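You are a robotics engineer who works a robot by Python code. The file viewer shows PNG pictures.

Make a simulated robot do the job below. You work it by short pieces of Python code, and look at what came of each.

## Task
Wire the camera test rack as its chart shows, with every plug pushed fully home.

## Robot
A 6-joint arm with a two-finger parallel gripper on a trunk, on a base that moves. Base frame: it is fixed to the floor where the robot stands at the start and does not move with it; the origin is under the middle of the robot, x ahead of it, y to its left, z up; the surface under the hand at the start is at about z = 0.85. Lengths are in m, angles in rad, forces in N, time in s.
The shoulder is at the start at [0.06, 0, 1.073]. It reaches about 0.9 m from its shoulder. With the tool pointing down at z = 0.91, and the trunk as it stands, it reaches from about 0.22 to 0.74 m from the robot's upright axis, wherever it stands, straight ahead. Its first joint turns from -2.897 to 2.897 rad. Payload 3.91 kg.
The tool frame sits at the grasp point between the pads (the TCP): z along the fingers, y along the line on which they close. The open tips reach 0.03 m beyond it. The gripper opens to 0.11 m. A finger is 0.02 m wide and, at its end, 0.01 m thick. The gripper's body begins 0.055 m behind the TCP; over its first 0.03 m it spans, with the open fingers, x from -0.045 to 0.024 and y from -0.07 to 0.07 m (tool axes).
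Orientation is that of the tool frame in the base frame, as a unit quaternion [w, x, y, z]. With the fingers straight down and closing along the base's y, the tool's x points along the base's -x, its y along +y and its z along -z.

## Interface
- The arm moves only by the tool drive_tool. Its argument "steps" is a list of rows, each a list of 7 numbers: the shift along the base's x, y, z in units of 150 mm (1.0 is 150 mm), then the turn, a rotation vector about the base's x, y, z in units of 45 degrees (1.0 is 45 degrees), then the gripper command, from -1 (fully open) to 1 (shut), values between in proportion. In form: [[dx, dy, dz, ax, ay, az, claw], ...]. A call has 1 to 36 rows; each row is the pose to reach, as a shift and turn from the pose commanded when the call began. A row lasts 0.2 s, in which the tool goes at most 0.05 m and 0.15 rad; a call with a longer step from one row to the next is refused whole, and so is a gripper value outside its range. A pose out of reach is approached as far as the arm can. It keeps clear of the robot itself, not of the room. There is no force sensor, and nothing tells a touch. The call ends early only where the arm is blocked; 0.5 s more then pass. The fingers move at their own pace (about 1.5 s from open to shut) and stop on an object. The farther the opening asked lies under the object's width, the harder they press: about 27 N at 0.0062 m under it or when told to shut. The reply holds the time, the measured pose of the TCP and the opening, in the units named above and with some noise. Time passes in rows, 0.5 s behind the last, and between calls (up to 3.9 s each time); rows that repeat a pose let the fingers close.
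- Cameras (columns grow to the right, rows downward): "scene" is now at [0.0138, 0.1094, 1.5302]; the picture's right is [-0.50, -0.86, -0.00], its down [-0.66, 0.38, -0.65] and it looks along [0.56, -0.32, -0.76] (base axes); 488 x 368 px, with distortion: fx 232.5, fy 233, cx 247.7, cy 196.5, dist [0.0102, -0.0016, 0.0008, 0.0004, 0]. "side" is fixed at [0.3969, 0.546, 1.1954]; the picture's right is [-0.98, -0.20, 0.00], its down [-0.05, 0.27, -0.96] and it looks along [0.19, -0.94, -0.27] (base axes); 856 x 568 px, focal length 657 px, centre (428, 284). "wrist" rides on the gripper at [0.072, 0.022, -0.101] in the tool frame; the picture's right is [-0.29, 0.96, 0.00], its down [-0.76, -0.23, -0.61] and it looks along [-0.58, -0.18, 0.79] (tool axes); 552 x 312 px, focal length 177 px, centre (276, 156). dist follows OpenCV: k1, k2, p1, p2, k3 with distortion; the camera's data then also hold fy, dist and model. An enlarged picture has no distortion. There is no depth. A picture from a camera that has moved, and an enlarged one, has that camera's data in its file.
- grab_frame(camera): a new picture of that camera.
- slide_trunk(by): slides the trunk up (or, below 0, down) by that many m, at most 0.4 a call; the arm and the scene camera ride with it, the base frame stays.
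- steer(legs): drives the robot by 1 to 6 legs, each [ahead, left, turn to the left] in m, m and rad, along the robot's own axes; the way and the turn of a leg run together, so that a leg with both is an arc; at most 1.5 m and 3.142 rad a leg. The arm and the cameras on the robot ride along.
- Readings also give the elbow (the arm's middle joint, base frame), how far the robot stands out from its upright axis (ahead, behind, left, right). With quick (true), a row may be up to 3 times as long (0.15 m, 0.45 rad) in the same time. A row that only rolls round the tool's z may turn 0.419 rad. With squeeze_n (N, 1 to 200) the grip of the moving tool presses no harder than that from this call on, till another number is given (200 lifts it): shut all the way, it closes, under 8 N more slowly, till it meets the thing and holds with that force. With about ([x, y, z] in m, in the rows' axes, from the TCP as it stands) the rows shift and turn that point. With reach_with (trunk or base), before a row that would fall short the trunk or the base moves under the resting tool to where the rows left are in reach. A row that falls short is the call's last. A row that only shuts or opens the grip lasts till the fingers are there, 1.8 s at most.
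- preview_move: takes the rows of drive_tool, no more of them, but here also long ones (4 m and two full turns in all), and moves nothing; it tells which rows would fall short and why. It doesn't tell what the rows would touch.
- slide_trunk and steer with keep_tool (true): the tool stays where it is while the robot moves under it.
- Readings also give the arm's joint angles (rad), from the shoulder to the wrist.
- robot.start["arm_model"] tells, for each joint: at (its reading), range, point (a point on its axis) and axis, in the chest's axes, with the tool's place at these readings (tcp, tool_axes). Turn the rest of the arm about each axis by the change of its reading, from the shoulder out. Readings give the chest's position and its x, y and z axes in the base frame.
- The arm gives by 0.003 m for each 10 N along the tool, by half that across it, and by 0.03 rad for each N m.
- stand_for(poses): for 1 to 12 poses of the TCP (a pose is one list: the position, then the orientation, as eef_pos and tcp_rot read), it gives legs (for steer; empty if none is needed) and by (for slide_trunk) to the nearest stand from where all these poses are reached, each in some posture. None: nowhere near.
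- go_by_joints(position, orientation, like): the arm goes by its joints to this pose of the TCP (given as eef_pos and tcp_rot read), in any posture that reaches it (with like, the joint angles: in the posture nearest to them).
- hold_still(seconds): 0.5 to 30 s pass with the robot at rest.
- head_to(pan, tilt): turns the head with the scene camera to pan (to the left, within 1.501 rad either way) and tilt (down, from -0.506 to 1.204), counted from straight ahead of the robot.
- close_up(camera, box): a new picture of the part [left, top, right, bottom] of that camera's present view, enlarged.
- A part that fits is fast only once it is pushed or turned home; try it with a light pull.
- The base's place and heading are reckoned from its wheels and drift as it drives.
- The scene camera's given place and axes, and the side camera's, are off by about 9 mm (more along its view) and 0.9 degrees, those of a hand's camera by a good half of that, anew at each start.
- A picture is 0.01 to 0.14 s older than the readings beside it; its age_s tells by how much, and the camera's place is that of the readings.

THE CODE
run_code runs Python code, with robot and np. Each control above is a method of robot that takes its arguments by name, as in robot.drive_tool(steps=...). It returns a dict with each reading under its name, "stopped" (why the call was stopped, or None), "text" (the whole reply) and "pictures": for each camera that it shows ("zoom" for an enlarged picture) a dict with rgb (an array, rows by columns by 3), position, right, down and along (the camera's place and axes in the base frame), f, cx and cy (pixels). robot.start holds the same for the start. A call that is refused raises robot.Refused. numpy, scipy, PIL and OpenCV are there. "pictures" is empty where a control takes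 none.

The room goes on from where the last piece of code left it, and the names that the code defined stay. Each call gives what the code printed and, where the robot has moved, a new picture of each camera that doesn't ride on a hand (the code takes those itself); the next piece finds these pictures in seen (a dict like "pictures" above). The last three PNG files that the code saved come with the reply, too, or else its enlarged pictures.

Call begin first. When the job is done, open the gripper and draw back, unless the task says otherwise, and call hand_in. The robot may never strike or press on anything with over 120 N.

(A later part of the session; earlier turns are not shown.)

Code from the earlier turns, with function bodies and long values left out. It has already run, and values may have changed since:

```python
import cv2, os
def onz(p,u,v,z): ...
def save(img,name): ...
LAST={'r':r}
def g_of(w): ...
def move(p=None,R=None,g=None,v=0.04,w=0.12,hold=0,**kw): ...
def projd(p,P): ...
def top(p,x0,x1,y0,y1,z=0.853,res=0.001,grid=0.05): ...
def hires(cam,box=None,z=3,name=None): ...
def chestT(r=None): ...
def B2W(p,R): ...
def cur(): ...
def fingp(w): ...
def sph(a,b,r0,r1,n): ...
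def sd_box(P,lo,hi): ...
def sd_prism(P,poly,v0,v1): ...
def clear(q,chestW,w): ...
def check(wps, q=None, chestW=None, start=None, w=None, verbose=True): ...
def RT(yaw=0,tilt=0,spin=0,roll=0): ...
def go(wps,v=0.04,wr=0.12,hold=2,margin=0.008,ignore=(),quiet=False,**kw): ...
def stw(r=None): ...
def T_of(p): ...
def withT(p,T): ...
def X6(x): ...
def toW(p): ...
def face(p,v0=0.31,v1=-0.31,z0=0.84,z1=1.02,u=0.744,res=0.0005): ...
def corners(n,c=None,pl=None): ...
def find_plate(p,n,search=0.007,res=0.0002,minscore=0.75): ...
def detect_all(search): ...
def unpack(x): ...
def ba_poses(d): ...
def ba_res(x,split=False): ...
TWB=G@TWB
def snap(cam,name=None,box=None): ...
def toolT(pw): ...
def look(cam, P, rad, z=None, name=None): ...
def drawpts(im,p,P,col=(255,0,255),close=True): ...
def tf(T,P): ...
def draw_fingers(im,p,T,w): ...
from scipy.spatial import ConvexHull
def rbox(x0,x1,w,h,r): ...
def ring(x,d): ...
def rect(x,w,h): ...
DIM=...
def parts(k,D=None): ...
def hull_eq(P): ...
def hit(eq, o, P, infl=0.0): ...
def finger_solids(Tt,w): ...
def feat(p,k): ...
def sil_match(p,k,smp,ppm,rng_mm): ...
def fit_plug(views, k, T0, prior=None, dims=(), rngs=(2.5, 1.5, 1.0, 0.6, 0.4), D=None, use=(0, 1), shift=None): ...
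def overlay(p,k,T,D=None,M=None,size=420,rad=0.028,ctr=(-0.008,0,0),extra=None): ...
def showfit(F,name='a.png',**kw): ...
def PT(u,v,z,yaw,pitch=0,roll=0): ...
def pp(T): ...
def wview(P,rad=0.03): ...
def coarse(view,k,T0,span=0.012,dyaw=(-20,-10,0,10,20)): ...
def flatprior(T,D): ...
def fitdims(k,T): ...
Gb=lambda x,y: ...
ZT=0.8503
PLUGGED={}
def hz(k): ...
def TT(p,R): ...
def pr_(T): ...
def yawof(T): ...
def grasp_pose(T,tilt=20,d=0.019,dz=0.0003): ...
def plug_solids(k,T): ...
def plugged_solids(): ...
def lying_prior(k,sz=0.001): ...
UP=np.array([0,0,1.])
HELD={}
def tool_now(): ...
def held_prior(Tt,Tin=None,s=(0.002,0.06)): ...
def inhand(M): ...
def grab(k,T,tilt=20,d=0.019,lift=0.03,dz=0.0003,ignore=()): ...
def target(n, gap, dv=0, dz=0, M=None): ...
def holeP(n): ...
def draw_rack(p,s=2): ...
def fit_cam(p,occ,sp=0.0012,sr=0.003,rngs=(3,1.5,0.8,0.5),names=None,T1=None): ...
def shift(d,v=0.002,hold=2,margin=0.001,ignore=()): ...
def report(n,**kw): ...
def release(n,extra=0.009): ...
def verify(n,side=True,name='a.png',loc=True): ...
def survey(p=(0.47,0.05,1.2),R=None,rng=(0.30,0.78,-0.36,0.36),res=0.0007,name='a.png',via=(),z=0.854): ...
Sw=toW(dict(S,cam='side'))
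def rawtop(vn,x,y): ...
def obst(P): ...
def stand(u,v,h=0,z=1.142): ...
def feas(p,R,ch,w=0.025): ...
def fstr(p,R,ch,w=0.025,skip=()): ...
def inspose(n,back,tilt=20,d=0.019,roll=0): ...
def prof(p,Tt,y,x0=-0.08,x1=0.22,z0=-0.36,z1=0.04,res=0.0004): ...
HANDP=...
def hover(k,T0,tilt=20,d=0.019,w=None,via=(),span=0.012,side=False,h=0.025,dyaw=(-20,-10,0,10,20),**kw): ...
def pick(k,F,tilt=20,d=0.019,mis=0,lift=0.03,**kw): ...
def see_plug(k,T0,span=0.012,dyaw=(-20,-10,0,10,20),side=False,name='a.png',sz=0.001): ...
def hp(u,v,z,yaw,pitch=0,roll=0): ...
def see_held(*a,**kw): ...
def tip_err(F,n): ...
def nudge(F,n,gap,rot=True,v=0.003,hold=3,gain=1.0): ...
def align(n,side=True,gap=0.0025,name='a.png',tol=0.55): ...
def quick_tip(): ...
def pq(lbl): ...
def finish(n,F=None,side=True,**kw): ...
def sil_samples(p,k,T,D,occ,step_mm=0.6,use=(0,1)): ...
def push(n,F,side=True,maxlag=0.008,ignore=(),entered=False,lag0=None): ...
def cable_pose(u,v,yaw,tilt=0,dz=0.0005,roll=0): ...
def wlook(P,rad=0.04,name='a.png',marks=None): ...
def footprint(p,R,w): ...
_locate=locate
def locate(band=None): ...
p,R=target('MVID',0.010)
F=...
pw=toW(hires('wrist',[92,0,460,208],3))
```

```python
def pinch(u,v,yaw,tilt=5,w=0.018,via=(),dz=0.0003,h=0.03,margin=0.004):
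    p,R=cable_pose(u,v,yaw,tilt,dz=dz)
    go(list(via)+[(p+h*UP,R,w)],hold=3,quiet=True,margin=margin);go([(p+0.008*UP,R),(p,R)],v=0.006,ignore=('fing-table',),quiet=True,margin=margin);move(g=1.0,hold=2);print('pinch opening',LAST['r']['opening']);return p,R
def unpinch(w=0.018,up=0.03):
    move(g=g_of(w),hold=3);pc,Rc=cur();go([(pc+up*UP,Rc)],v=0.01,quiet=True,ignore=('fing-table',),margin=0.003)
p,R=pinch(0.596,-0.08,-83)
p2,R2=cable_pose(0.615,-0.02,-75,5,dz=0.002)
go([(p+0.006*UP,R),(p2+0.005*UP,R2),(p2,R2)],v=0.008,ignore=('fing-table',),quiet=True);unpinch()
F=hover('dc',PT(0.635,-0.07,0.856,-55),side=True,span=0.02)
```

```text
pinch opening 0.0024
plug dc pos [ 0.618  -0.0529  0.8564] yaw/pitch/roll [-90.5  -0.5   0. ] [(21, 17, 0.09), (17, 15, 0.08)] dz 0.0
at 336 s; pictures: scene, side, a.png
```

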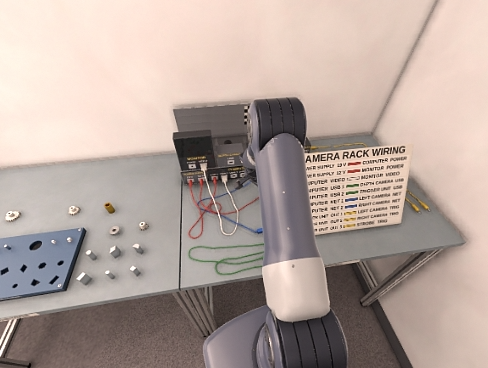

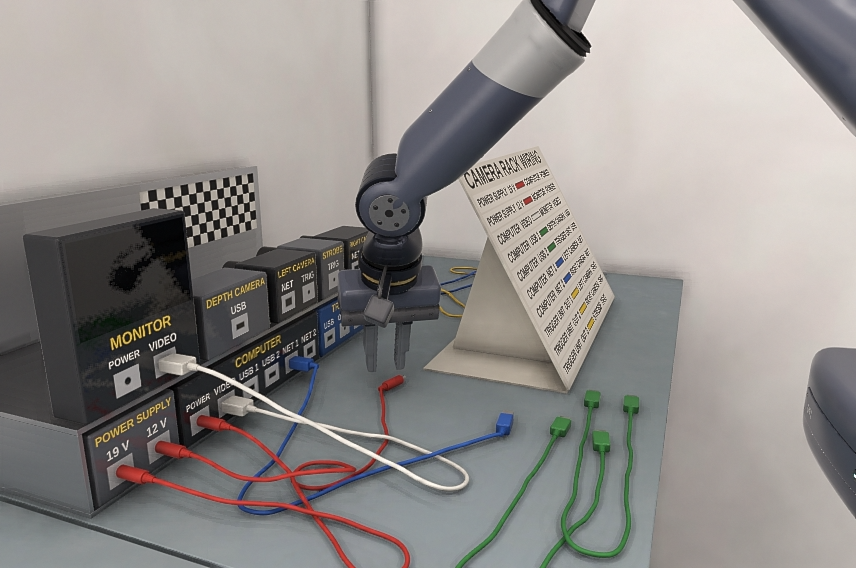

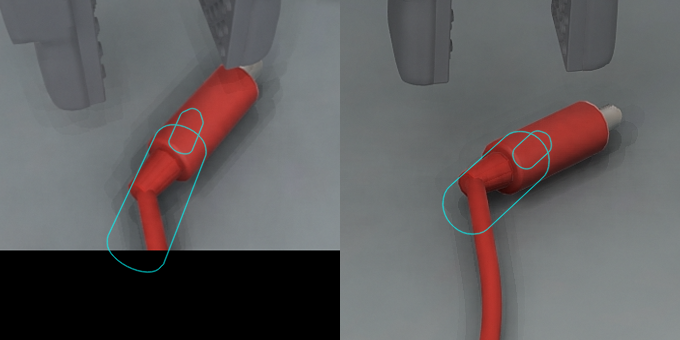

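```python
def coarse(view,k,T0,span=0.012,dyaw=(-20,-10,0,10,20)):
    p,occ=view;f,_=feat(p,k);best=(-9,None);Ps=parts(k);ppm=p['f']/((T0[:3,3]-p['position'])@p['along'])/1000
    R=int(span*1000*ppm);pad=R+int(70*ppm)+50;fp=cv2.copyMakeBorder(f,pad,pad,pad,pad,cv2.BORDER_CONSTANT,value=float(np.median(f)))
    for a in dyaw:
        T=T0@PT(-0.014,0,0,a)@PT(0.014,0,0,0);hs=[]
        for P in [Ps[0],Ps[2]]+([Ps[1]] if k=='vid' else []): q=projd(p,tf(T,P));hs.append(q[ConvexHull(q).vertices])
        h=np.vstack(hs);o=np.floor(h.min(0)-3*ppm-2);sz=np.ceil(h.max(0)+3*ppm+2-o).astype(int);m=np.zeros((sz[1],sz[0]),np.uint8)
        for h in hs: cv2.fillConvexPoly(m,np.round(h-o-0.5).astype(np.int32),1)
        kk=int(2*ppm)*2+1;ring_=cv2.dilate(m,cv2.getStructuringElement(cv2.MORPH_ELLIPSE,(kk,kk)))-m;t=(m/m.sum()-ring_/ring_.sum()).astype(np.float32)
        x0,y0=int(o[0])+pad-R,int(o[1])+pad-R
        if x0<0 or y0<0: continue
        sc=cv2.matchTemplate(fp[y0:y0+sz[1]+2*R,x0:x0+sz[0]+2*R],t,cv2.TM_CCORR);_,s,_,loc=cv2.minMaxLoc(sc)
        if s>best[0]:
            c=tf(T,[-0.014,0,0]);uv=projd(p,c)[0]+np.array(loc)-R;Tn=T.copy();Tn[:3,3]+=onz(p,*uv,c[2])-c;best=(s,Tn)
    return best[1]
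ALL=tuple(range(-180,180,10))
def find_side(k,px,py,span=0.02):
    c=onz(Sw,px,py,ZT+hz(k));v=(look('side',c,0.04),[]);T=coarse(v,k,PT(*c,0)@PT(0.014,0,0,0),span,ALL);print('side guess',pp(T));return T
T=find_side('dc',394,382)
F=hover('dc',T,side=True,span=0.008)
```

```text
side guess pos [ 0.6107 -0.0719  0.8562] yaw/pitch/roll [-110.    0.    0.]
plug dc pos [ 0.612  -0.0751  0.8547] yaw/pitch/roll [-107.6   -0.1   -0. ] [(112, 111, 0.04), (92, 92, 0.08)] dz -1.5
at 338 s; pictures: scene, side, a.png
```

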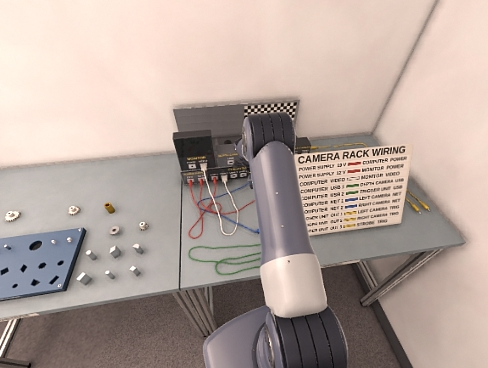

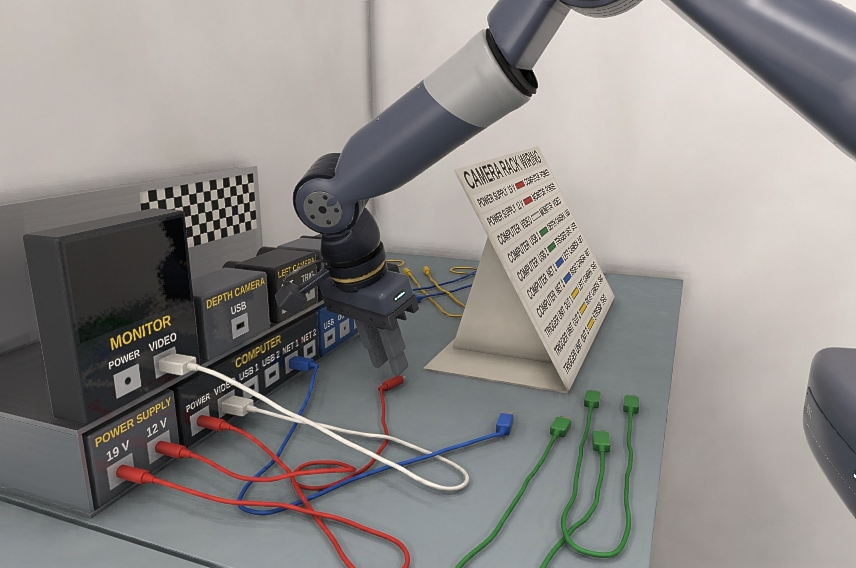

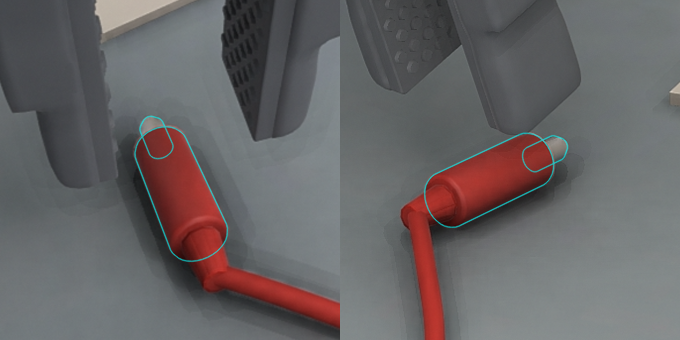

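```python
pick('dc',F,d=0.0185)
F=see_held(rack=False,name=None);HELD['M']=F['M']
p,R=target('MPOW',0.010)
go([hp(0.60,-0.03,0.93,-70),hp(0.59,0.07,0.965,-30),hp(0.61,0.19,0.975,0),hp(0.68,0.2245,0.965,0),(p,R)],v=0.015,wr=0.1,hold=4)
F=align('MPOW',tol=0.7)
```

```text
err before last 5 mm [ 0.1 -1.4  0.6]
t 341.1 W [ 0.6208 -0.047   0.8828] err mm [ 0.2 -0.3  1. ] mrad [ 4.  2. -4.] open 0.0236 chest 1.1436
err at grasp [ 0.6 -0.5  0.2]
t 342.3 W [ 0.6199 -0.0476  0.8827] err mm [-0.7 -0.9  0.9] mrad [ 4.  2. -4.] open 0.0108 chest 1.1436
t 343.6 W [ 0.6191 -0.0465  0.9114] err mm [-1.4  0.3 -0.4] mrad [ 4.  2. -4.] open 0.0108 chest 1.1436
held pos [ 0.613  -0.0728  0.8853] yaw/pitch/roll [-107.2   -0.1   -0.2] [(28, 28, 0.04), (24, 24, 0.05)] cam None | d 16.5 y -0.1 h -1.3 tilt 19.8 yaw -0.5 roll 0.0 | tool-cmd [ 0.4 -0.6  0.3] rep-cmd [ 0.4 -0.6  0.3]
t 350.7 W [0.6939 0.2234 0.9846] err mm [-1.3 -1.   1.7] mrad [ 2. -5. -3.] open 0.0108 chest 1.1423
held pos [0.7207 0.2235 0.959 ] yaw/pitch/roll [-0.5 -0.5  0. ] [(29, 29, 0.04), (22, 21, 0.06)] cam (490, 474, 0.03) | d 16.4 y -0.0 h -1.9 tilt 19.4 yaw -0.1 roll 0.0 | tool-cmd [-1.2 -0.8  2.2] rep-cmd [-1.2 -1.3  2.8]
  tip err [-1.98 -0.59 -2.59] [-0.6 -0.1  0. ] [(28, 28, 0.03), (20, 20, 0.04)]
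  tip err [-2.97  0.66 -0.55] [-0.5 -0.4  0. ] [(29, 29, 0.03), (24, 24, 0.09)]
at 353 s; pictures: scene, side, a.png
```

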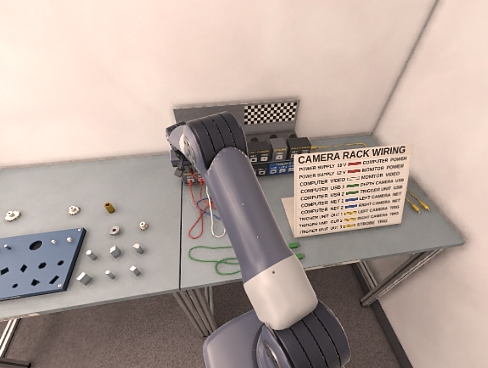

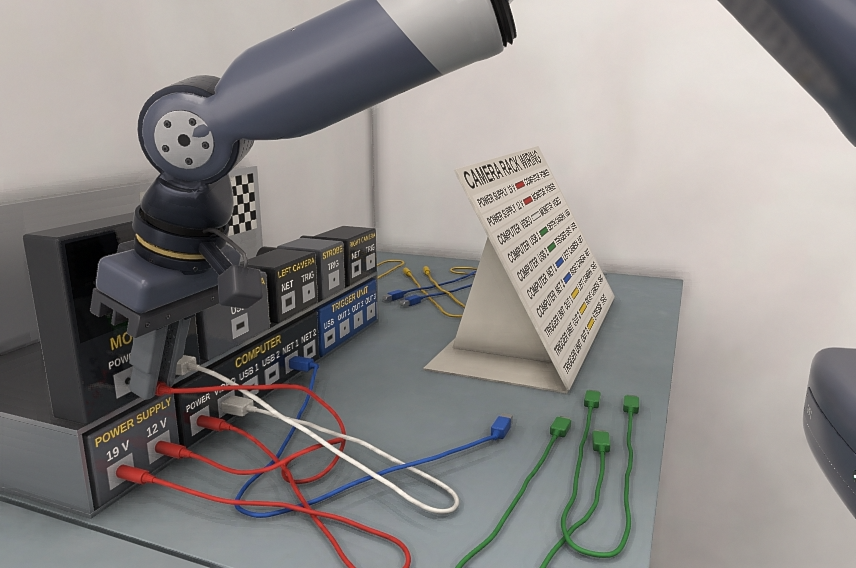

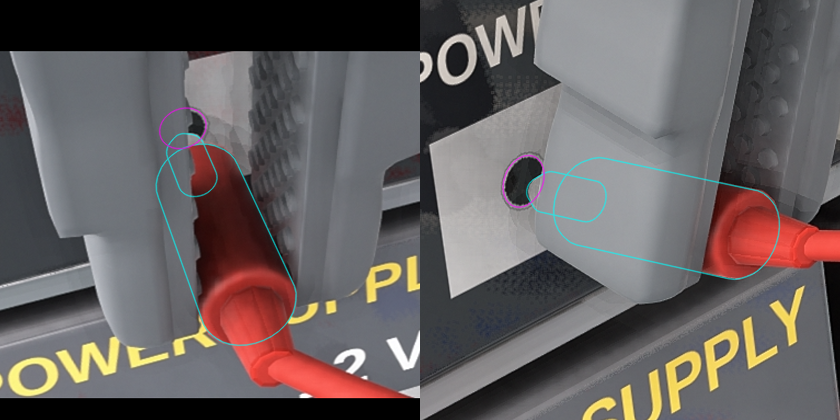

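```python
F=finish('MPOW',F)
if 'MPOW' in PLUGGED:
    save(F['img'],'b.png');pc,Rc=cur()
    im=survey((0.42,0.04,1.17),RT(0,-10),via=[(pc+[-0.05,0,0.04],Rc)],rng=(0.29,0.76,-0.2,0.32),res=0.0006)
```

```text
front-face [-5.1  0.4  0.2]  ypr [-0.7  0.4 -0.1] [(30, 30, 0.05), (25, 25, 0.03)] | d 16.3 y 0.0 h -1.9 tilt 19.9 yaw -0.0 roll -0.0 | tool-cmd [-1.9 -0.7  0.5] open 0.0108
Traceback (most recent call last):
  File "code47", line 4, in finish
    ok=push(n,F,side=side,**kw)
  File "code52", line 18, in push
    shift([s,0,0],hold=3,ignore=ignore,margin=-0.004);F=rep();ff2=F['T'][0,3]-c[0];HELD['M']=F['M'];lg()
    ~~~~~^^^^^^^^^^^^^^^^^^^^^^^^^^^^^^^^^^^^^^^^^^^^
  File "code30", line 4, in shift
    pc,Rc=cur();return go([(pc+np.array(d,float),Rc)],v=v,hold=hold,margin=margin,quiet=True,ignore=ignore)
                       ~~^^^^^^^^^^^^^^^^^^^^^^^^^^^^^^^^^^^^^^^^^^^^^^^^^^^^^^^^^^^^^^^^^^^^^^^^^^^^^^^^^^
  File "code13", line 58, in go
    if bad or c['e']>0.002 or c['dq']>0.6: raise RuntimeError('unsafe path %s ikerr %.4f dq %.2f q %s'%(bad,c['e'],c['dq'],np.round(c['q'],2)))
                                           ^^^^^^^^^^^^^^^^^^^^^^^^^^^^^^^^^^^^^^^^^^^^^^^^^^^^^^^^^^^^^^^^^^^^^^^^^^^^^^^^^^^^^^^^^^^^^^^^^^^^
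RuntimeError: unsafe path {'hand-rack': -4.4} ikerr 0.0000 dq 0.02 q [-0.15  1.15  0.76 -0.14  0.9   0.41]
at 358 s; pictures: scene, side, 976_zoom.png, 977_zoom.png, 978_zoom.png
```

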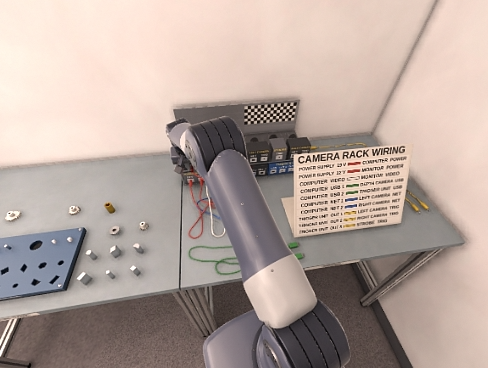

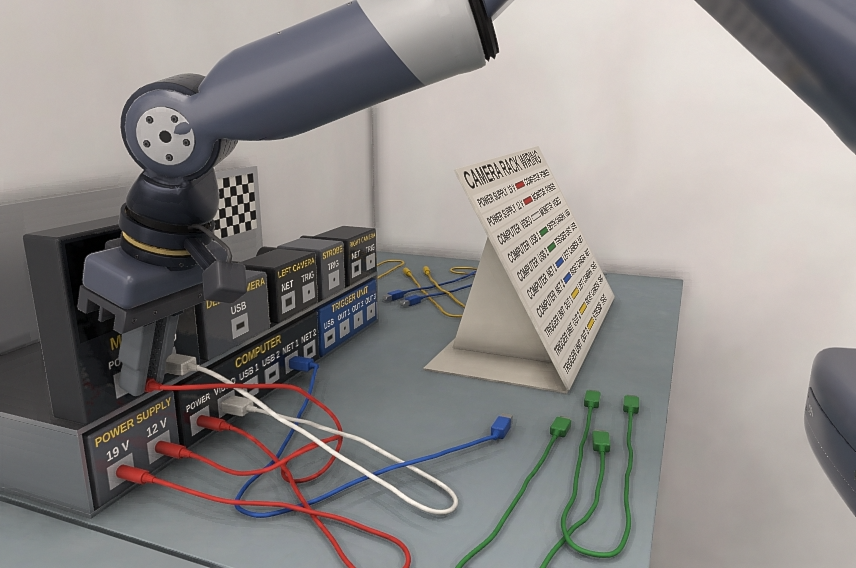

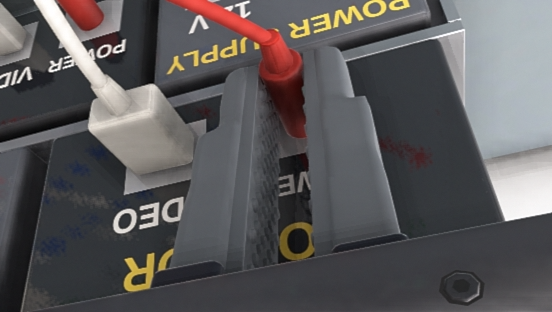

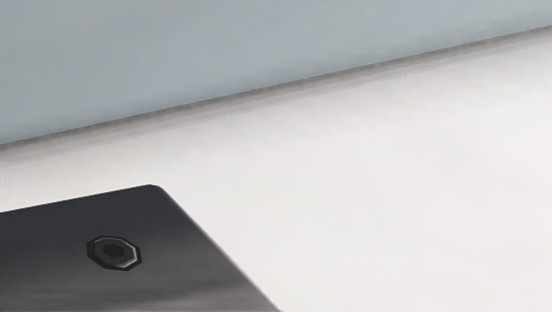

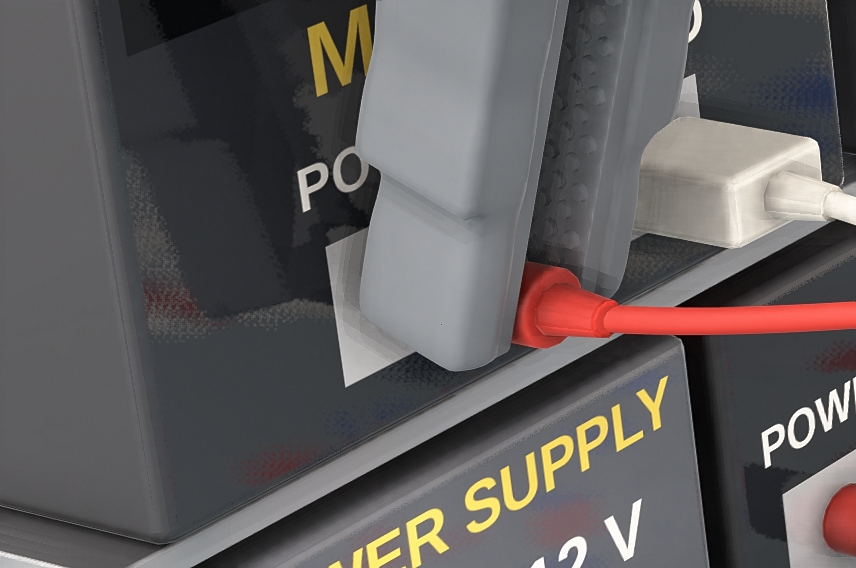

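```python
kw=dict(rngs=(1.5,1,0.6,0.4));F=report('MPOW',**kw);home=F['T'][0,3]-0.7405;lag=(cur()[0]-F['Tt'][:3,3])[0]
print('real hand-rack clearance mm',round((0.7405-tf(F['Tt'],HANDP)[:,0].max())*1000,1))
shift([-lag-0.0015,0,0],hold=3,margin=-0.005);F=report('MPOW',**kw)
shift([0.003,0,0],hold=1,margin=-0.005);shift([-0.0012,0,0],hold=1,margin=-0.005)
_shift=shift
def shift(d,v=0.002,hold=2,margin=0.001,ignore=()):
    return _shift(d,v,hold,margin,tuple(ignore)+(('hand-rack','fing-rack') if margin<0 else ())) if margin>=0 else _shift(d,v,hold,0.001,tuple(ignore)+('hand-rack','fing-rack'))
def release(n,extra=0.009):
    k=HELD['k'];w=DIM[k]['W']+extra;move(g=g_of(w),hold=3);PLUGGED[n]=True;HELD.clear()
    pc,Rc=cur();z=Rc.as_matrix()[:,2]
    go([(pc-0.02*z+[-0.002,0,0],Rc),(pc-0.02*z+[-0.02,0,0.012],Rc)],v=0.008,hold=3,margin=0.001,ignore=('hand-rack',),quiet=True)
if home>0.0002 and F['T'][0,3]-0.7405>0.0002:
    release('MPOW');F=verify('MPOW',name='b.png');pc,Rc=cur()
    im=survey((0.42,0.04,1.17),RT(0,-10),via=[(pc+[-0.05,0,0.04],Rc)],rng=(0.29,0.76,-0.2,0.32),res=0.0006)
```

```text
front-face [0.1 0.7 0.9]  ypr [-0.2 -0.5 -0.1] [(52, 52, 0.1), (21, 21, 0.04)] | d 16.0 y -0.3 h -2.3 tilt 18.7 yaw -0.5 roll -0.0 | tool-cmd [-4.8 -0.8  0.7] open 0.0108
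real hand-rack clearance mm 1.5
  front-face [0.2 0.7 0.8]  ypr [-0.2 -1.3  0. ] [(47, 44, 0.09), (22, 22, 0.05)] | d 16.1 y -0.3 h -2.2 tilt 18.7 yaw -0.5 roll -0.0 | tool-cmd [ 1.1 -0.9  0.2] open 0.0108
at 361 s; pictures: scene, side, 994_zoom.png, 995_zoom.png, 996_zoom.png
```

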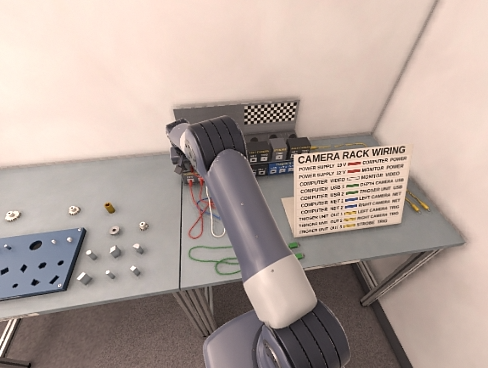

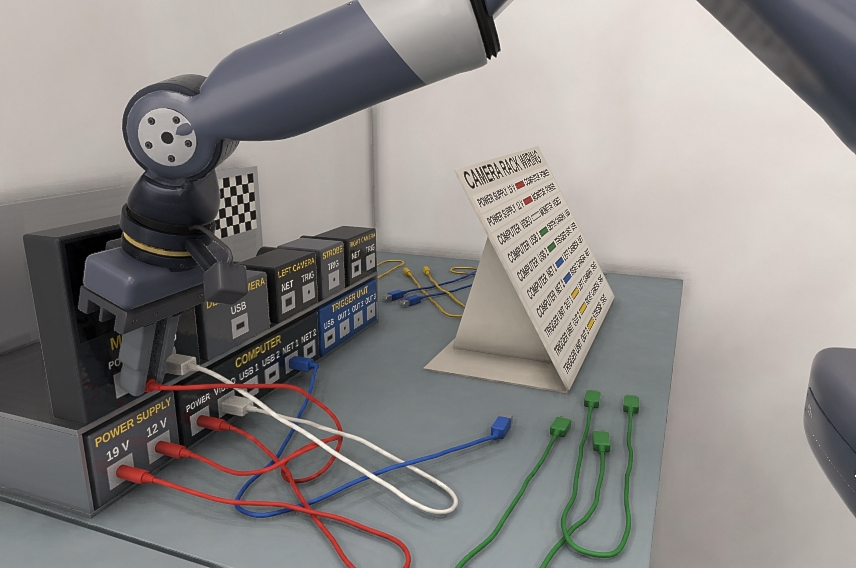

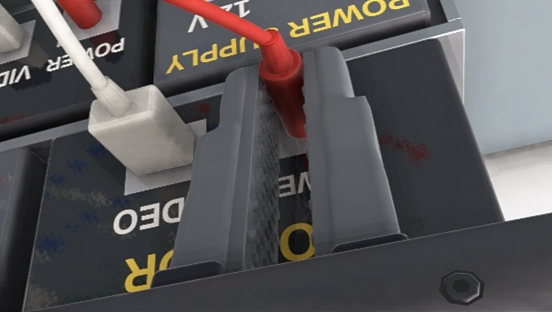

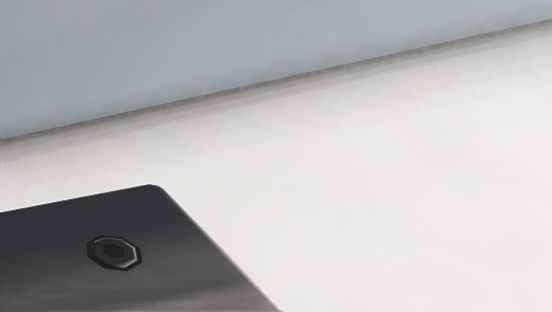

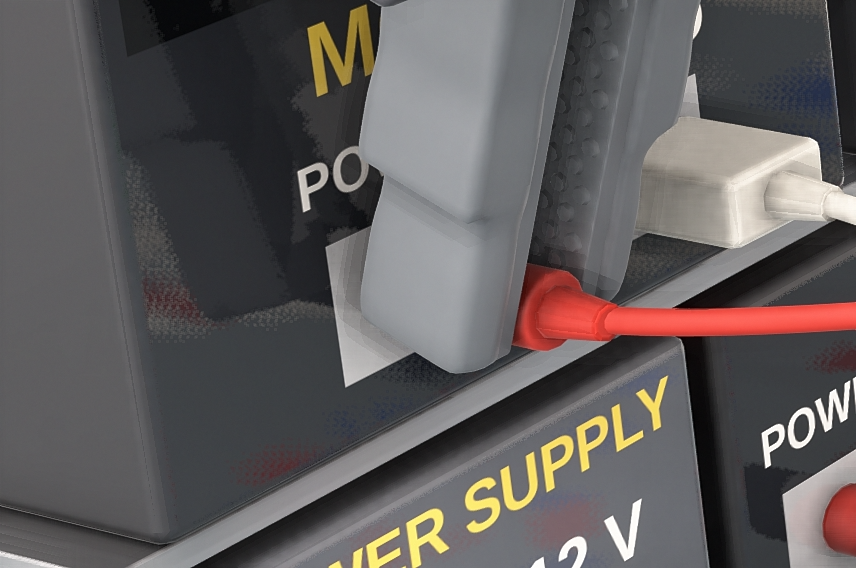

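```python
release('MPOW');F=verify('MPOW',name='b.png');pc,Rc=cur()
im=survey((0.42,0.04,1.17),RT(0,-10),via=[(pc+[-0.05,0,0.04],Rc)],rng=(0.29,0.76,-0.2,0.32),res=0.0006)
```

```text
MPOW front-face mm [0.51 0.29 0.19] ypr [-0.5  0.2 -0. ] [(62, 61, 0.05), (82, 82, 0.06)] (598, 586, 0.03)
at 366 s; pictures: scene, side, b.png, a.png
```

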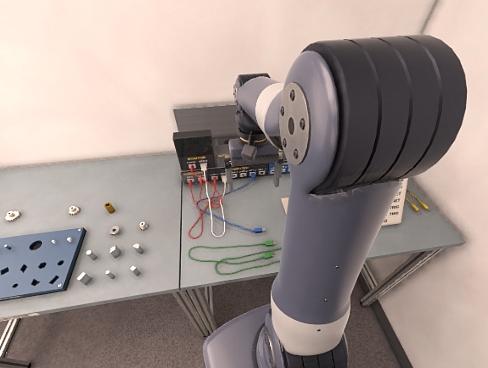

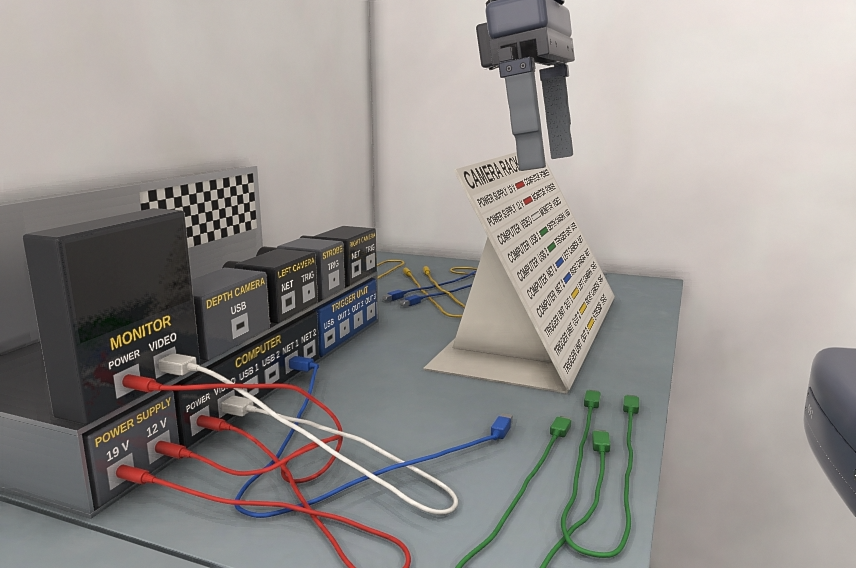

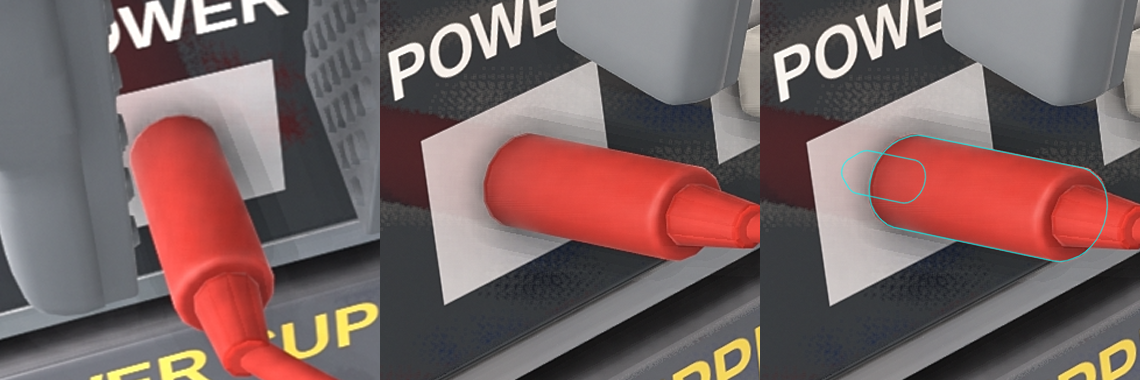

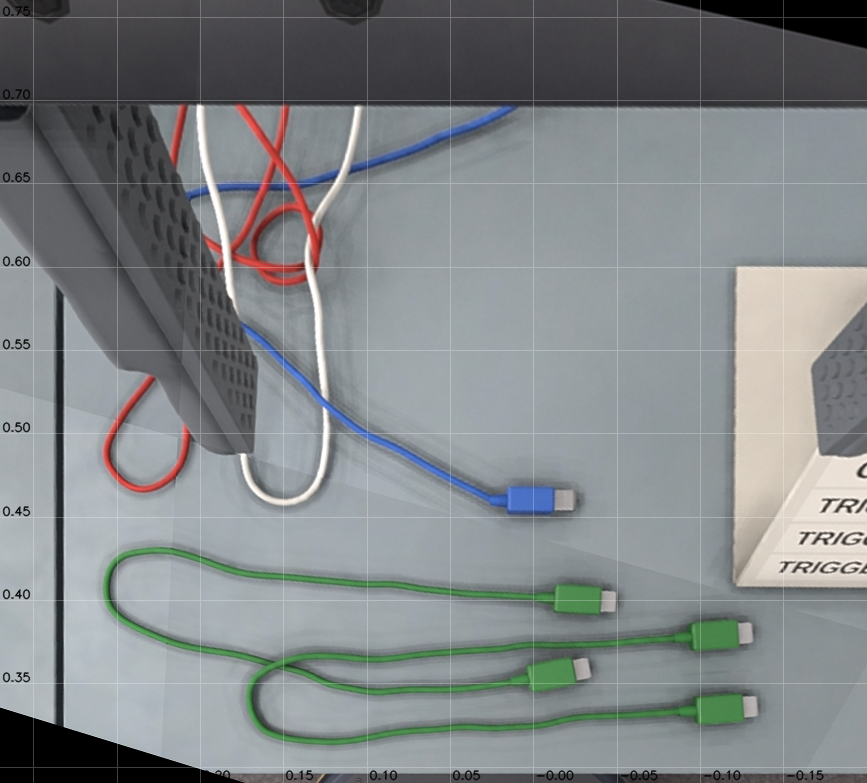

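```python
F=hover('usb',PT(0.400,-0.040,ZT+hz('usb'),-93.6),w=0.026,side=True,span=0.005,dyaw=(0,),via=[((0.42,0.03,1.05),RT(-60,15),0.03)]);a=F['img']
pick('usb',F)
F=see_held(rack=False,name=None);HELD['M']=F['M']
p,R=target('USB1',0.010)
go([hp(0.43,-0.01,0.94,-70),hp(0.52,0.04,0.95,-25),hp(0.62,0.058,0.93,0),hp(0.70,0.058,0.90,0),(p,R)],v=0.02,wr=0.1,hold=4)
F=align('USB1',tol=0.7)
```

```text
plug usb pos [ 0.3997 -0.0404  0.8541] yaw/pitch/roll [-93.7   0.3  -0.3] [(128, 102, 0.06), (110, 110, 0.04)] dz -0.9
err before last 5 mm [ 1.   1.2 -0.4]
t 373.5 W [ 0.3993 -0.012   0.8821] err mm [-1.5  0.  -0.3] mrad [1. 0. 5.] open 0.0257 chest 1.1425
err at grasp [-0.5 -1.4 -0.1]
t 374.7 W [ 0.3993 -0.012   0.8821] err mm [-1.5  0.  -0.3] mrad [2. 1. 2.] open 0.016 chest 1.1425
t 376.0 W [ 0.4    -0.0122  0.9126] err mm [-0.9 -0.2  0.2] mrad [ 2.  1. -1.] open 0.016 chest 1.1425
held pos [ 0.3997 -0.0394  0.8841] yaw/pitch/roll [-93.2   0.8   0.3] [(75, 75, 0.03), (56, 56, 0.03)] cam None | d 17.6 y 0.2 h -1.0 tilt 20.8 yaw -0.4 roll -0.4 | tool-cmd [ 0.8  0.4 -0.9] rep-cmd [ 0.8  0.4 -0.9]
t 381.9 W [0.6913 0.0573 0.9034] err mm [-0.9 -0.7 -0.6] mrad [-1. -1. -0.] open 0.016 chest 1.1425
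held pos [0.7191 0.0564 0.8768] yaw/pitch/roll [-0.4  0.3 -0.3] [(74, 73, 0.02), (23, 23, 0.04)] cam (260, 260, 0.02) | d 16.9 y -0.0 h -1.1 tilt 21.1 yaw -0.0 roll -0.2 | tool-cmd [-0.7 -1.2 -0.2] rep-cmd [-1.1 -1.5 -0.9]
  tip err [-2.93 -0.78 -0.15] [-0.6  0.4 -0.5] [(77, 77, 0.03), (23, 21, 0.05)]
  tip err [-2.11 -0.33 -0.05] [-0.5  0.4 -0.4] [(77, 77, 0.03), (23, 21, 0.05)]
at 384 s; pictures: scene, side, a.png
```

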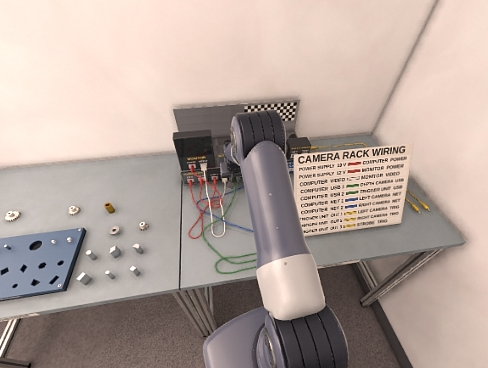

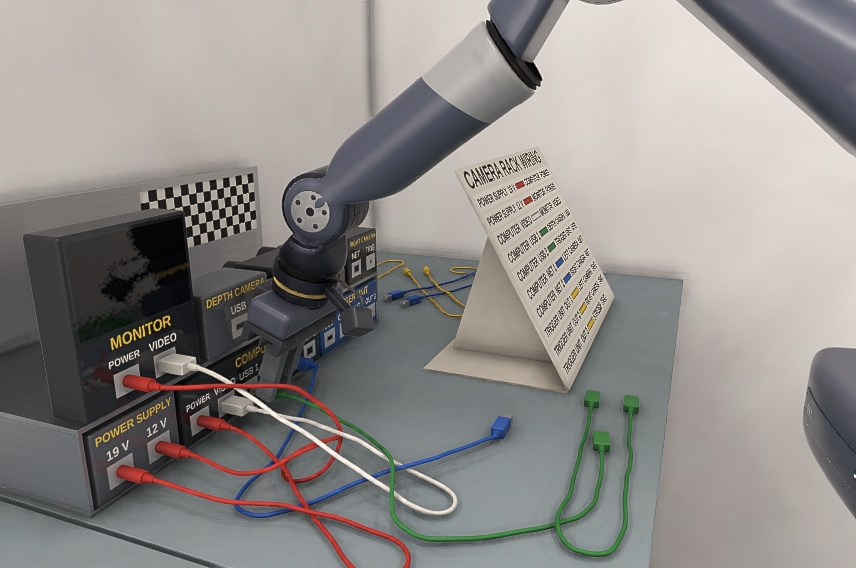

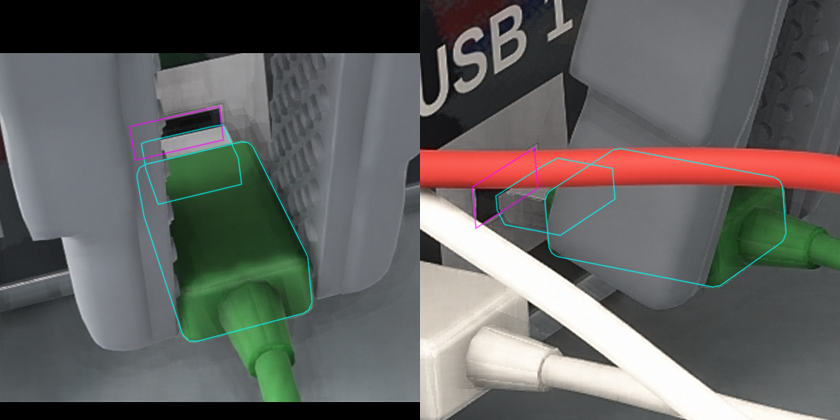

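```python
F=finish('USB1',F)
if 'USB1' in PLUGGED:
    save(F['img'],'b.png');pc,Rc=cur();T=find_side('usb',592,398,0.008)
    F=hover('usb',T,w=0.025,side=True,span=0.005,dyaw=(-5,0,5),via=[(pc+[-0.04,0,0.05],Rc),((0.45,0.02,1.0),RT(-70,20),0.03)])
    print(fstr(*grasp_pose(F['T']),TWB@chestT(),w=0.025))
```

```text
front-face [-6.9  0.6 -0.2]  ypr [-0.5  0.8 -0.5] [(77, 77, 0.02), (22, 21, 0.04)] | d 16.9 y -0.0 h -1.0 tilt 21.4 yaw 0.1 roll 0.0 | tool-cmd [-2.  -1.5 -0.5] open 0.0160
  front-face [-0.3  0.5 -0.1]  ypr [-0.5  0.4 -0.6] [(76, 76, 0.02), (18, 17, 0.03)] | d 16.8 y -0.0 h -1.1 tilt 21.4 yaw 0.0 roll 0.1 | tool-cmd [ 0.6 -1.6 -0.7] open 0.0160
  gap/lag mm: -6.9/1.3 -5.1/4.3 -0.4/3.7 -0.3/5.1 -0.3/-1.4
USB1 front-face mm [-0.42  0.38  0.01] ypr [-0.7  0.9 -0.8] [(123, 111, 0.04), (79, 67, 0.06)] (306, 302, 0.02)
side guess pos [ 0.3793 -0.1208  0.8551] yaw/pitch/roll [-90.   0.   0.]
plug usb pos [ 0.3811 -0.1216  0.8541] yaw/pitch/roll [-85.4   0.6   0.4] [(118, 111, 0.03), (103, 97, 0.07)] dz -0.8
   9f 0.4
at 400 s; pictures: scene, side, b.png, a.png
```

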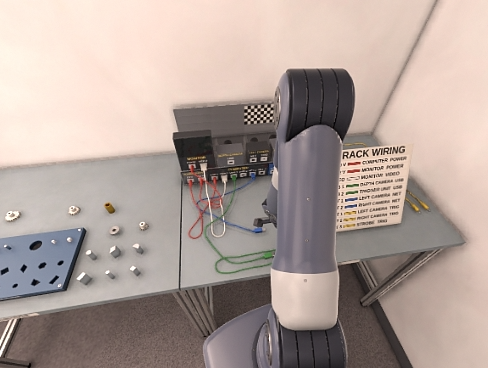

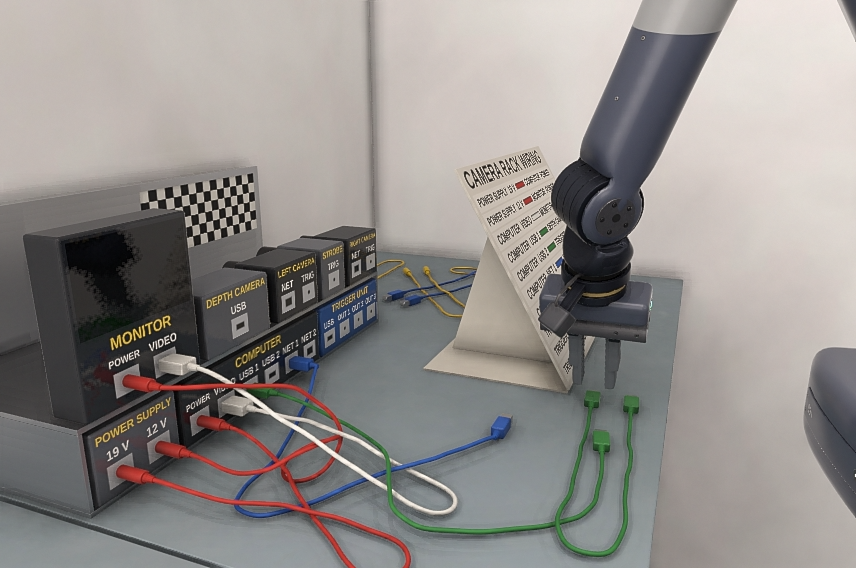

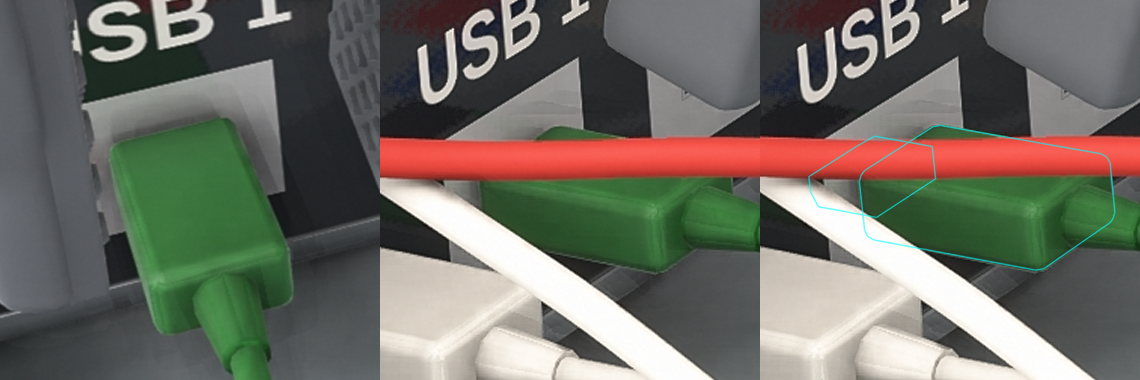

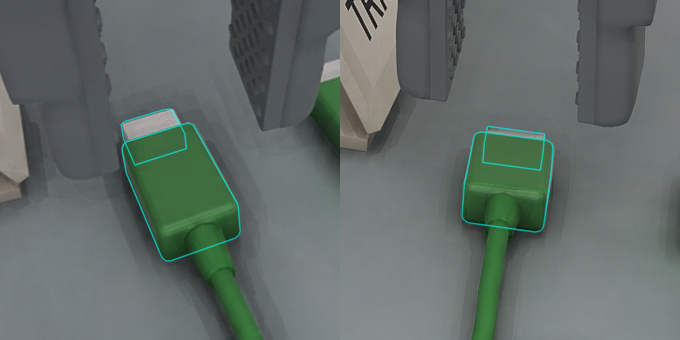

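```python
pick('usb',F,d=0.0195,dz=0.0)
F=see_held(rack=False,name=None);HELD['M']=F['M']
p,R=target('USB2',0.006)
go([hp(0.39,-0.06,0.93,-85),hp(0.44,-0.02,0.95,-60),hp(0.53,0.005,0.95,-20),hp(0.62,0.016,0.93,0),hp(0.715,0.016,0.90,0),(p,R)],v=0.02,wr=0.1,hold=4,margin=0.006)
F=align('USB2',tol=0.7)
```

```text
err before last 5 mm [ 0.8 -2.   0.4]
t 402.4 W [ 0.3761 -0.0931  0.8813] err mm [-2.  -2.6 -0.3] mrad [ 3.  6. -4.] open 0.0248 chest 1.1433
err at grasp [ 0.4 -1.2  0.4]
t 403.4 W [ 0.3757 -0.0933  0.881 ] err mm [-2.4 -2.7 -0.6] mrad [-1. -3. -1.] open 0.0159 chest 1.1433
t 404.7 W [ 0.3766 -0.0929  0.9114] err mm [-1.6 -2.4 -0.2] mrad [ 2. -2.  1.] open 0.0159 chest 1.1433
held pos [ 0.3814 -0.1203  0.884 ] yaw/pitch/roll [-85.    0.5  -0.2] [(71, 71, 0.02), (63, 58, 0.02)] cam None | d 19.1 y 0.6 h -0.6 tilt 20.4 yaw -0.3 roll 0.4 | tool-cmd [ 1.3 -0.5  0.2] rep-cmd [ 1.3 -0.5  0.2]
t 411.2 W [0.6928 0.0153 0.9044] err mm [-2.1 -0.7 -0.2] mrad [-3. -2. -1.] open 0.0159 chest 1.143
held pos [0.7219 0.0157 0.8768] yaw/pitch/roll [-0.6  0.3  0.1] [(74, 74, 0.03), (34, 31, 0.07)] cam (241, 241, 0.02) | d 18.4 y -0.1 h -1.1 tilt 20.8 yaw 0.1 roll 0.3 | tool-cmd [-2.  -0.4 -0.7] rep-cmd [-1.6 -0.9 -1. ]
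  tip err [-1.88 -0.18  0.23] [-0.7  0.5 -0.2] [(74, 74, 0.03), (40, 37, 0.03)]
at 413 s; pictures: scene, side, a.png
```

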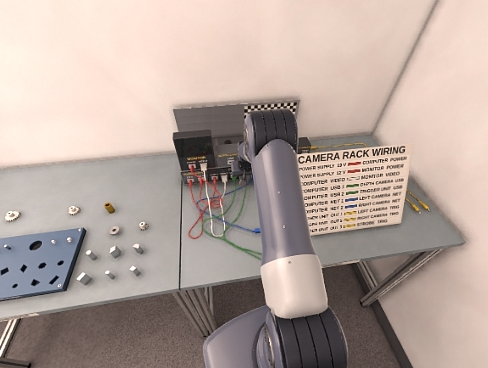

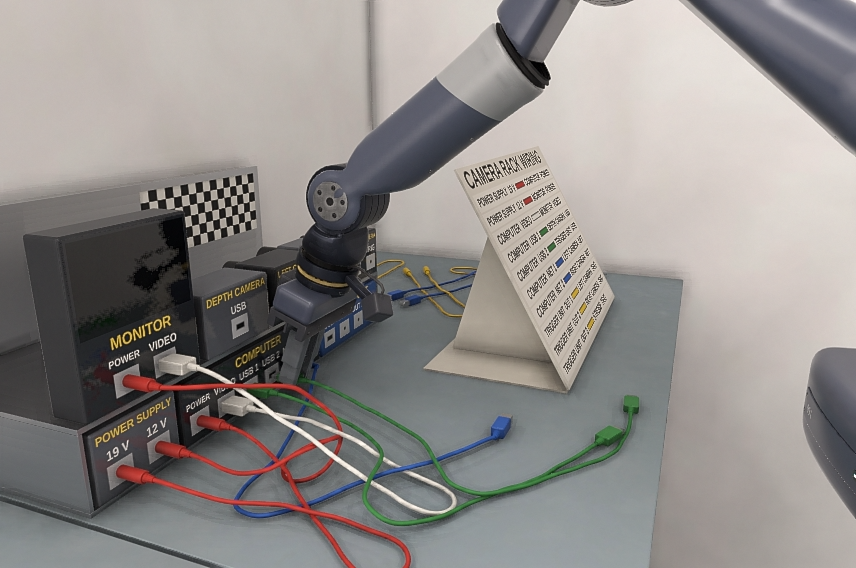

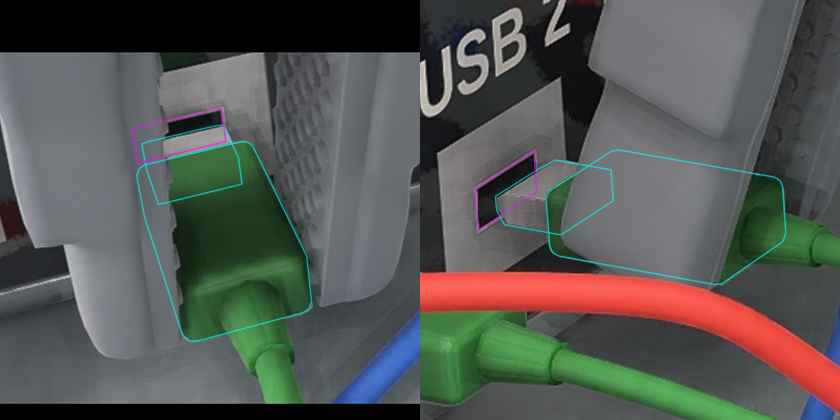

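```python
F=finish('USB2',F)
if 'USB2' in PLUGGED:
    save(F['img'],'b.png');pc,Rc=cur()
    im=survey((0.40,0.02,1.08),RT(0,-10),via=[(pc+[-0.05,0,0.06],Rc)],rng=(0.28,0.60,-0.18,0.25),res=0.0005)
```

```text
front-face [-6.8 -0.   0.2]  ypr [-0.8  2.1 -0.2] [(72, 72, 0.03), (39, 36, 0.04)] | d 18.2 y -0.1 h -1.1 tilt 22.5 yaw 0.3 roll 0.5 | tool-cmd [-2.4 -0.6 -0. ] open 0.0159
  front-face [-0.5  0.2  0.2]  ypr [-0.3  1.8 -0.2] [(73, 73, 0.03), (36, 35, 0.03)] | d 18.2 y -0.1 h -1.2 tilt 22.5 yaw -0.1 roll 0.6 | tool-cmd [-0.  -0.7 -0.3] open 0.0159
  gap/lag mm: -6.8/1.1 -4.8/3.8 -0.5/3.4 -0.4/4.8 -0.5/-1.3
USB2 front-face mm [-0.34  0.03  0.12] ypr [-0.2  2.   0.2] [(118, 109, 0.05), (120, 116, 0.05)] (272, 272, 0.03)
at 426 s; pictures: scene, side, b.png, a.png
```

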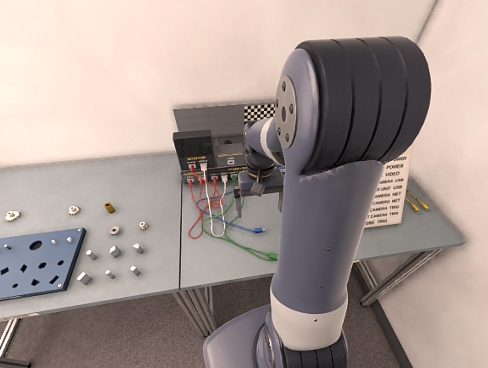

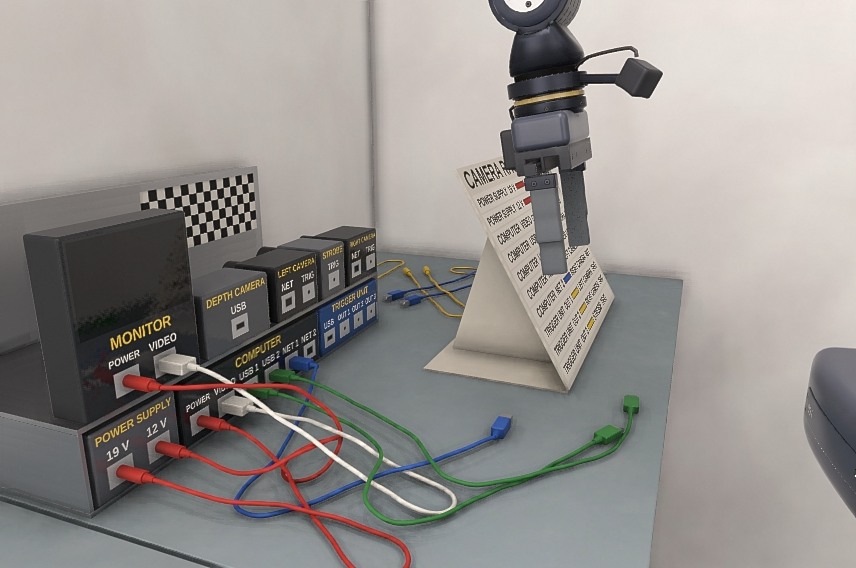

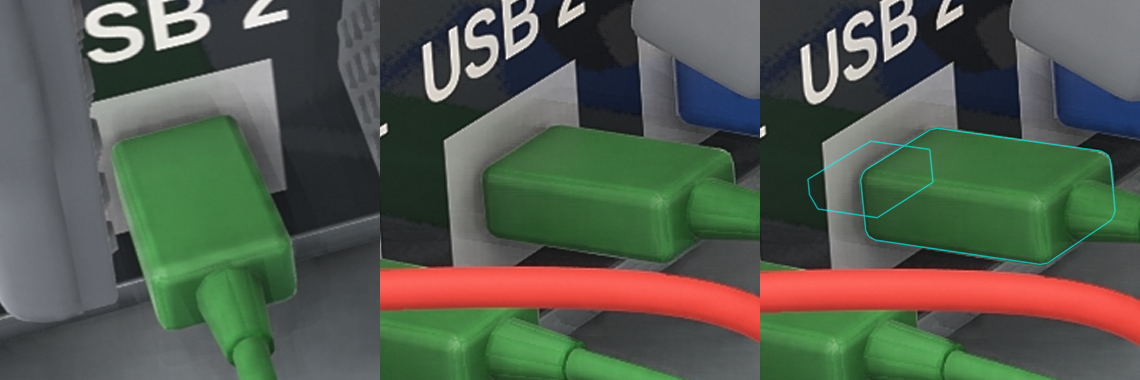

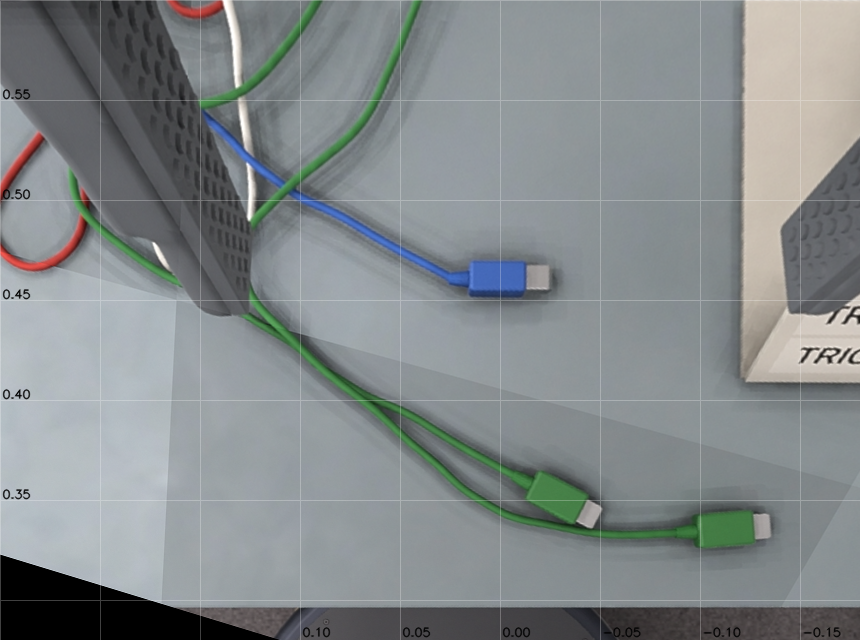

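```python
def put(u,v,yaw,via=(),wextra=0.012,**kw):
    k=HELD['k'];T=PT(u,v,ZT+hz(k)+0.0005,yaw);p,R=pr_(T@np.linalg.inv(HELD['M']))
    low=tf(TT(p,R),fingp(0.02))[:,2].min();p=p+max(0,ZT+0.0003-low)*UP
    go(list(via)+[(p+0.02*UP,R)],v=0.02,wr=0.1,quiet=True,**kw);go([(p,R)],v=0.006,ignore=('fing-table',),quiet=True,**kw)
    move(g=g_of(DIM[k]['W']+wextra),hold=3);HELD.clear();go([(p+0.035*UP,R)],v=0.01,ignore=('fing-table',),quiet=True,**kw);return T
F=hover('usb',PT(0.337,-0.127,ZT+hz('usb'),-87),w=0.028,side=True,span=0.005,dyaw=(0,),via=[((0.39,-0.02,1.0),RT(-60,15),0.03)])
pick('usb',F,d=0.018)
TG2=put(0.615,-0.055,-25,via=[hp(0.37,-0.06,0.93,-80),hp(0.45,0.02,0.95,-55),hp(0.55,-0.01,0.93,-30)])
F=hover('usb',PT(0.346,-0.04,ZT+hz('usb'),-115),w=0.028,side=True,span=0.015,via=[((0.55,0.0,1.0),RT(-40,15),0.03),((0.40,0.02,1.0),RT(-90,15))])
```

```text
plug usb pos [ 0.3365 -0.1246  0.854 ] yaw/pitch/roll [-85.4   0.5  -0.2] [(100, 97, 0.02), (107, 107, 0.03)] dz -0.9
err before last 5 mm [ 0.9 -0.8  1. ]
t 432.2 W [ 0.3324 -0.0959  0.8833] err mm [-1.3 -0.   1.8] mrad [-3.  1. -2.] open 0.0279 chest 1.1418
err at grasp [-1.3 -1.3  0.8]
t 433.4 W [ 0.3333 -0.0959  0.8833] err mm [-0.4 -0.1  1.8] mrad [-2.  3. -2.] open 0.0159 chest 1.1418
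t 434.7 W [ 0.3332 -0.0958  0.9113] err mm [-0.4  0.  -0.2] mrad [-2.  3. -2.] open 0.0159 chest 1.1418
plug usb pos [ 0.3468 -0.0423  0.8534] yaw/pitch/roll [-117.6    0.    -0.9] [(132, 130, 0.05), (118, 118, 0.05)] dz -1.7
at 448 s; pictures: scene, side, a.png
```

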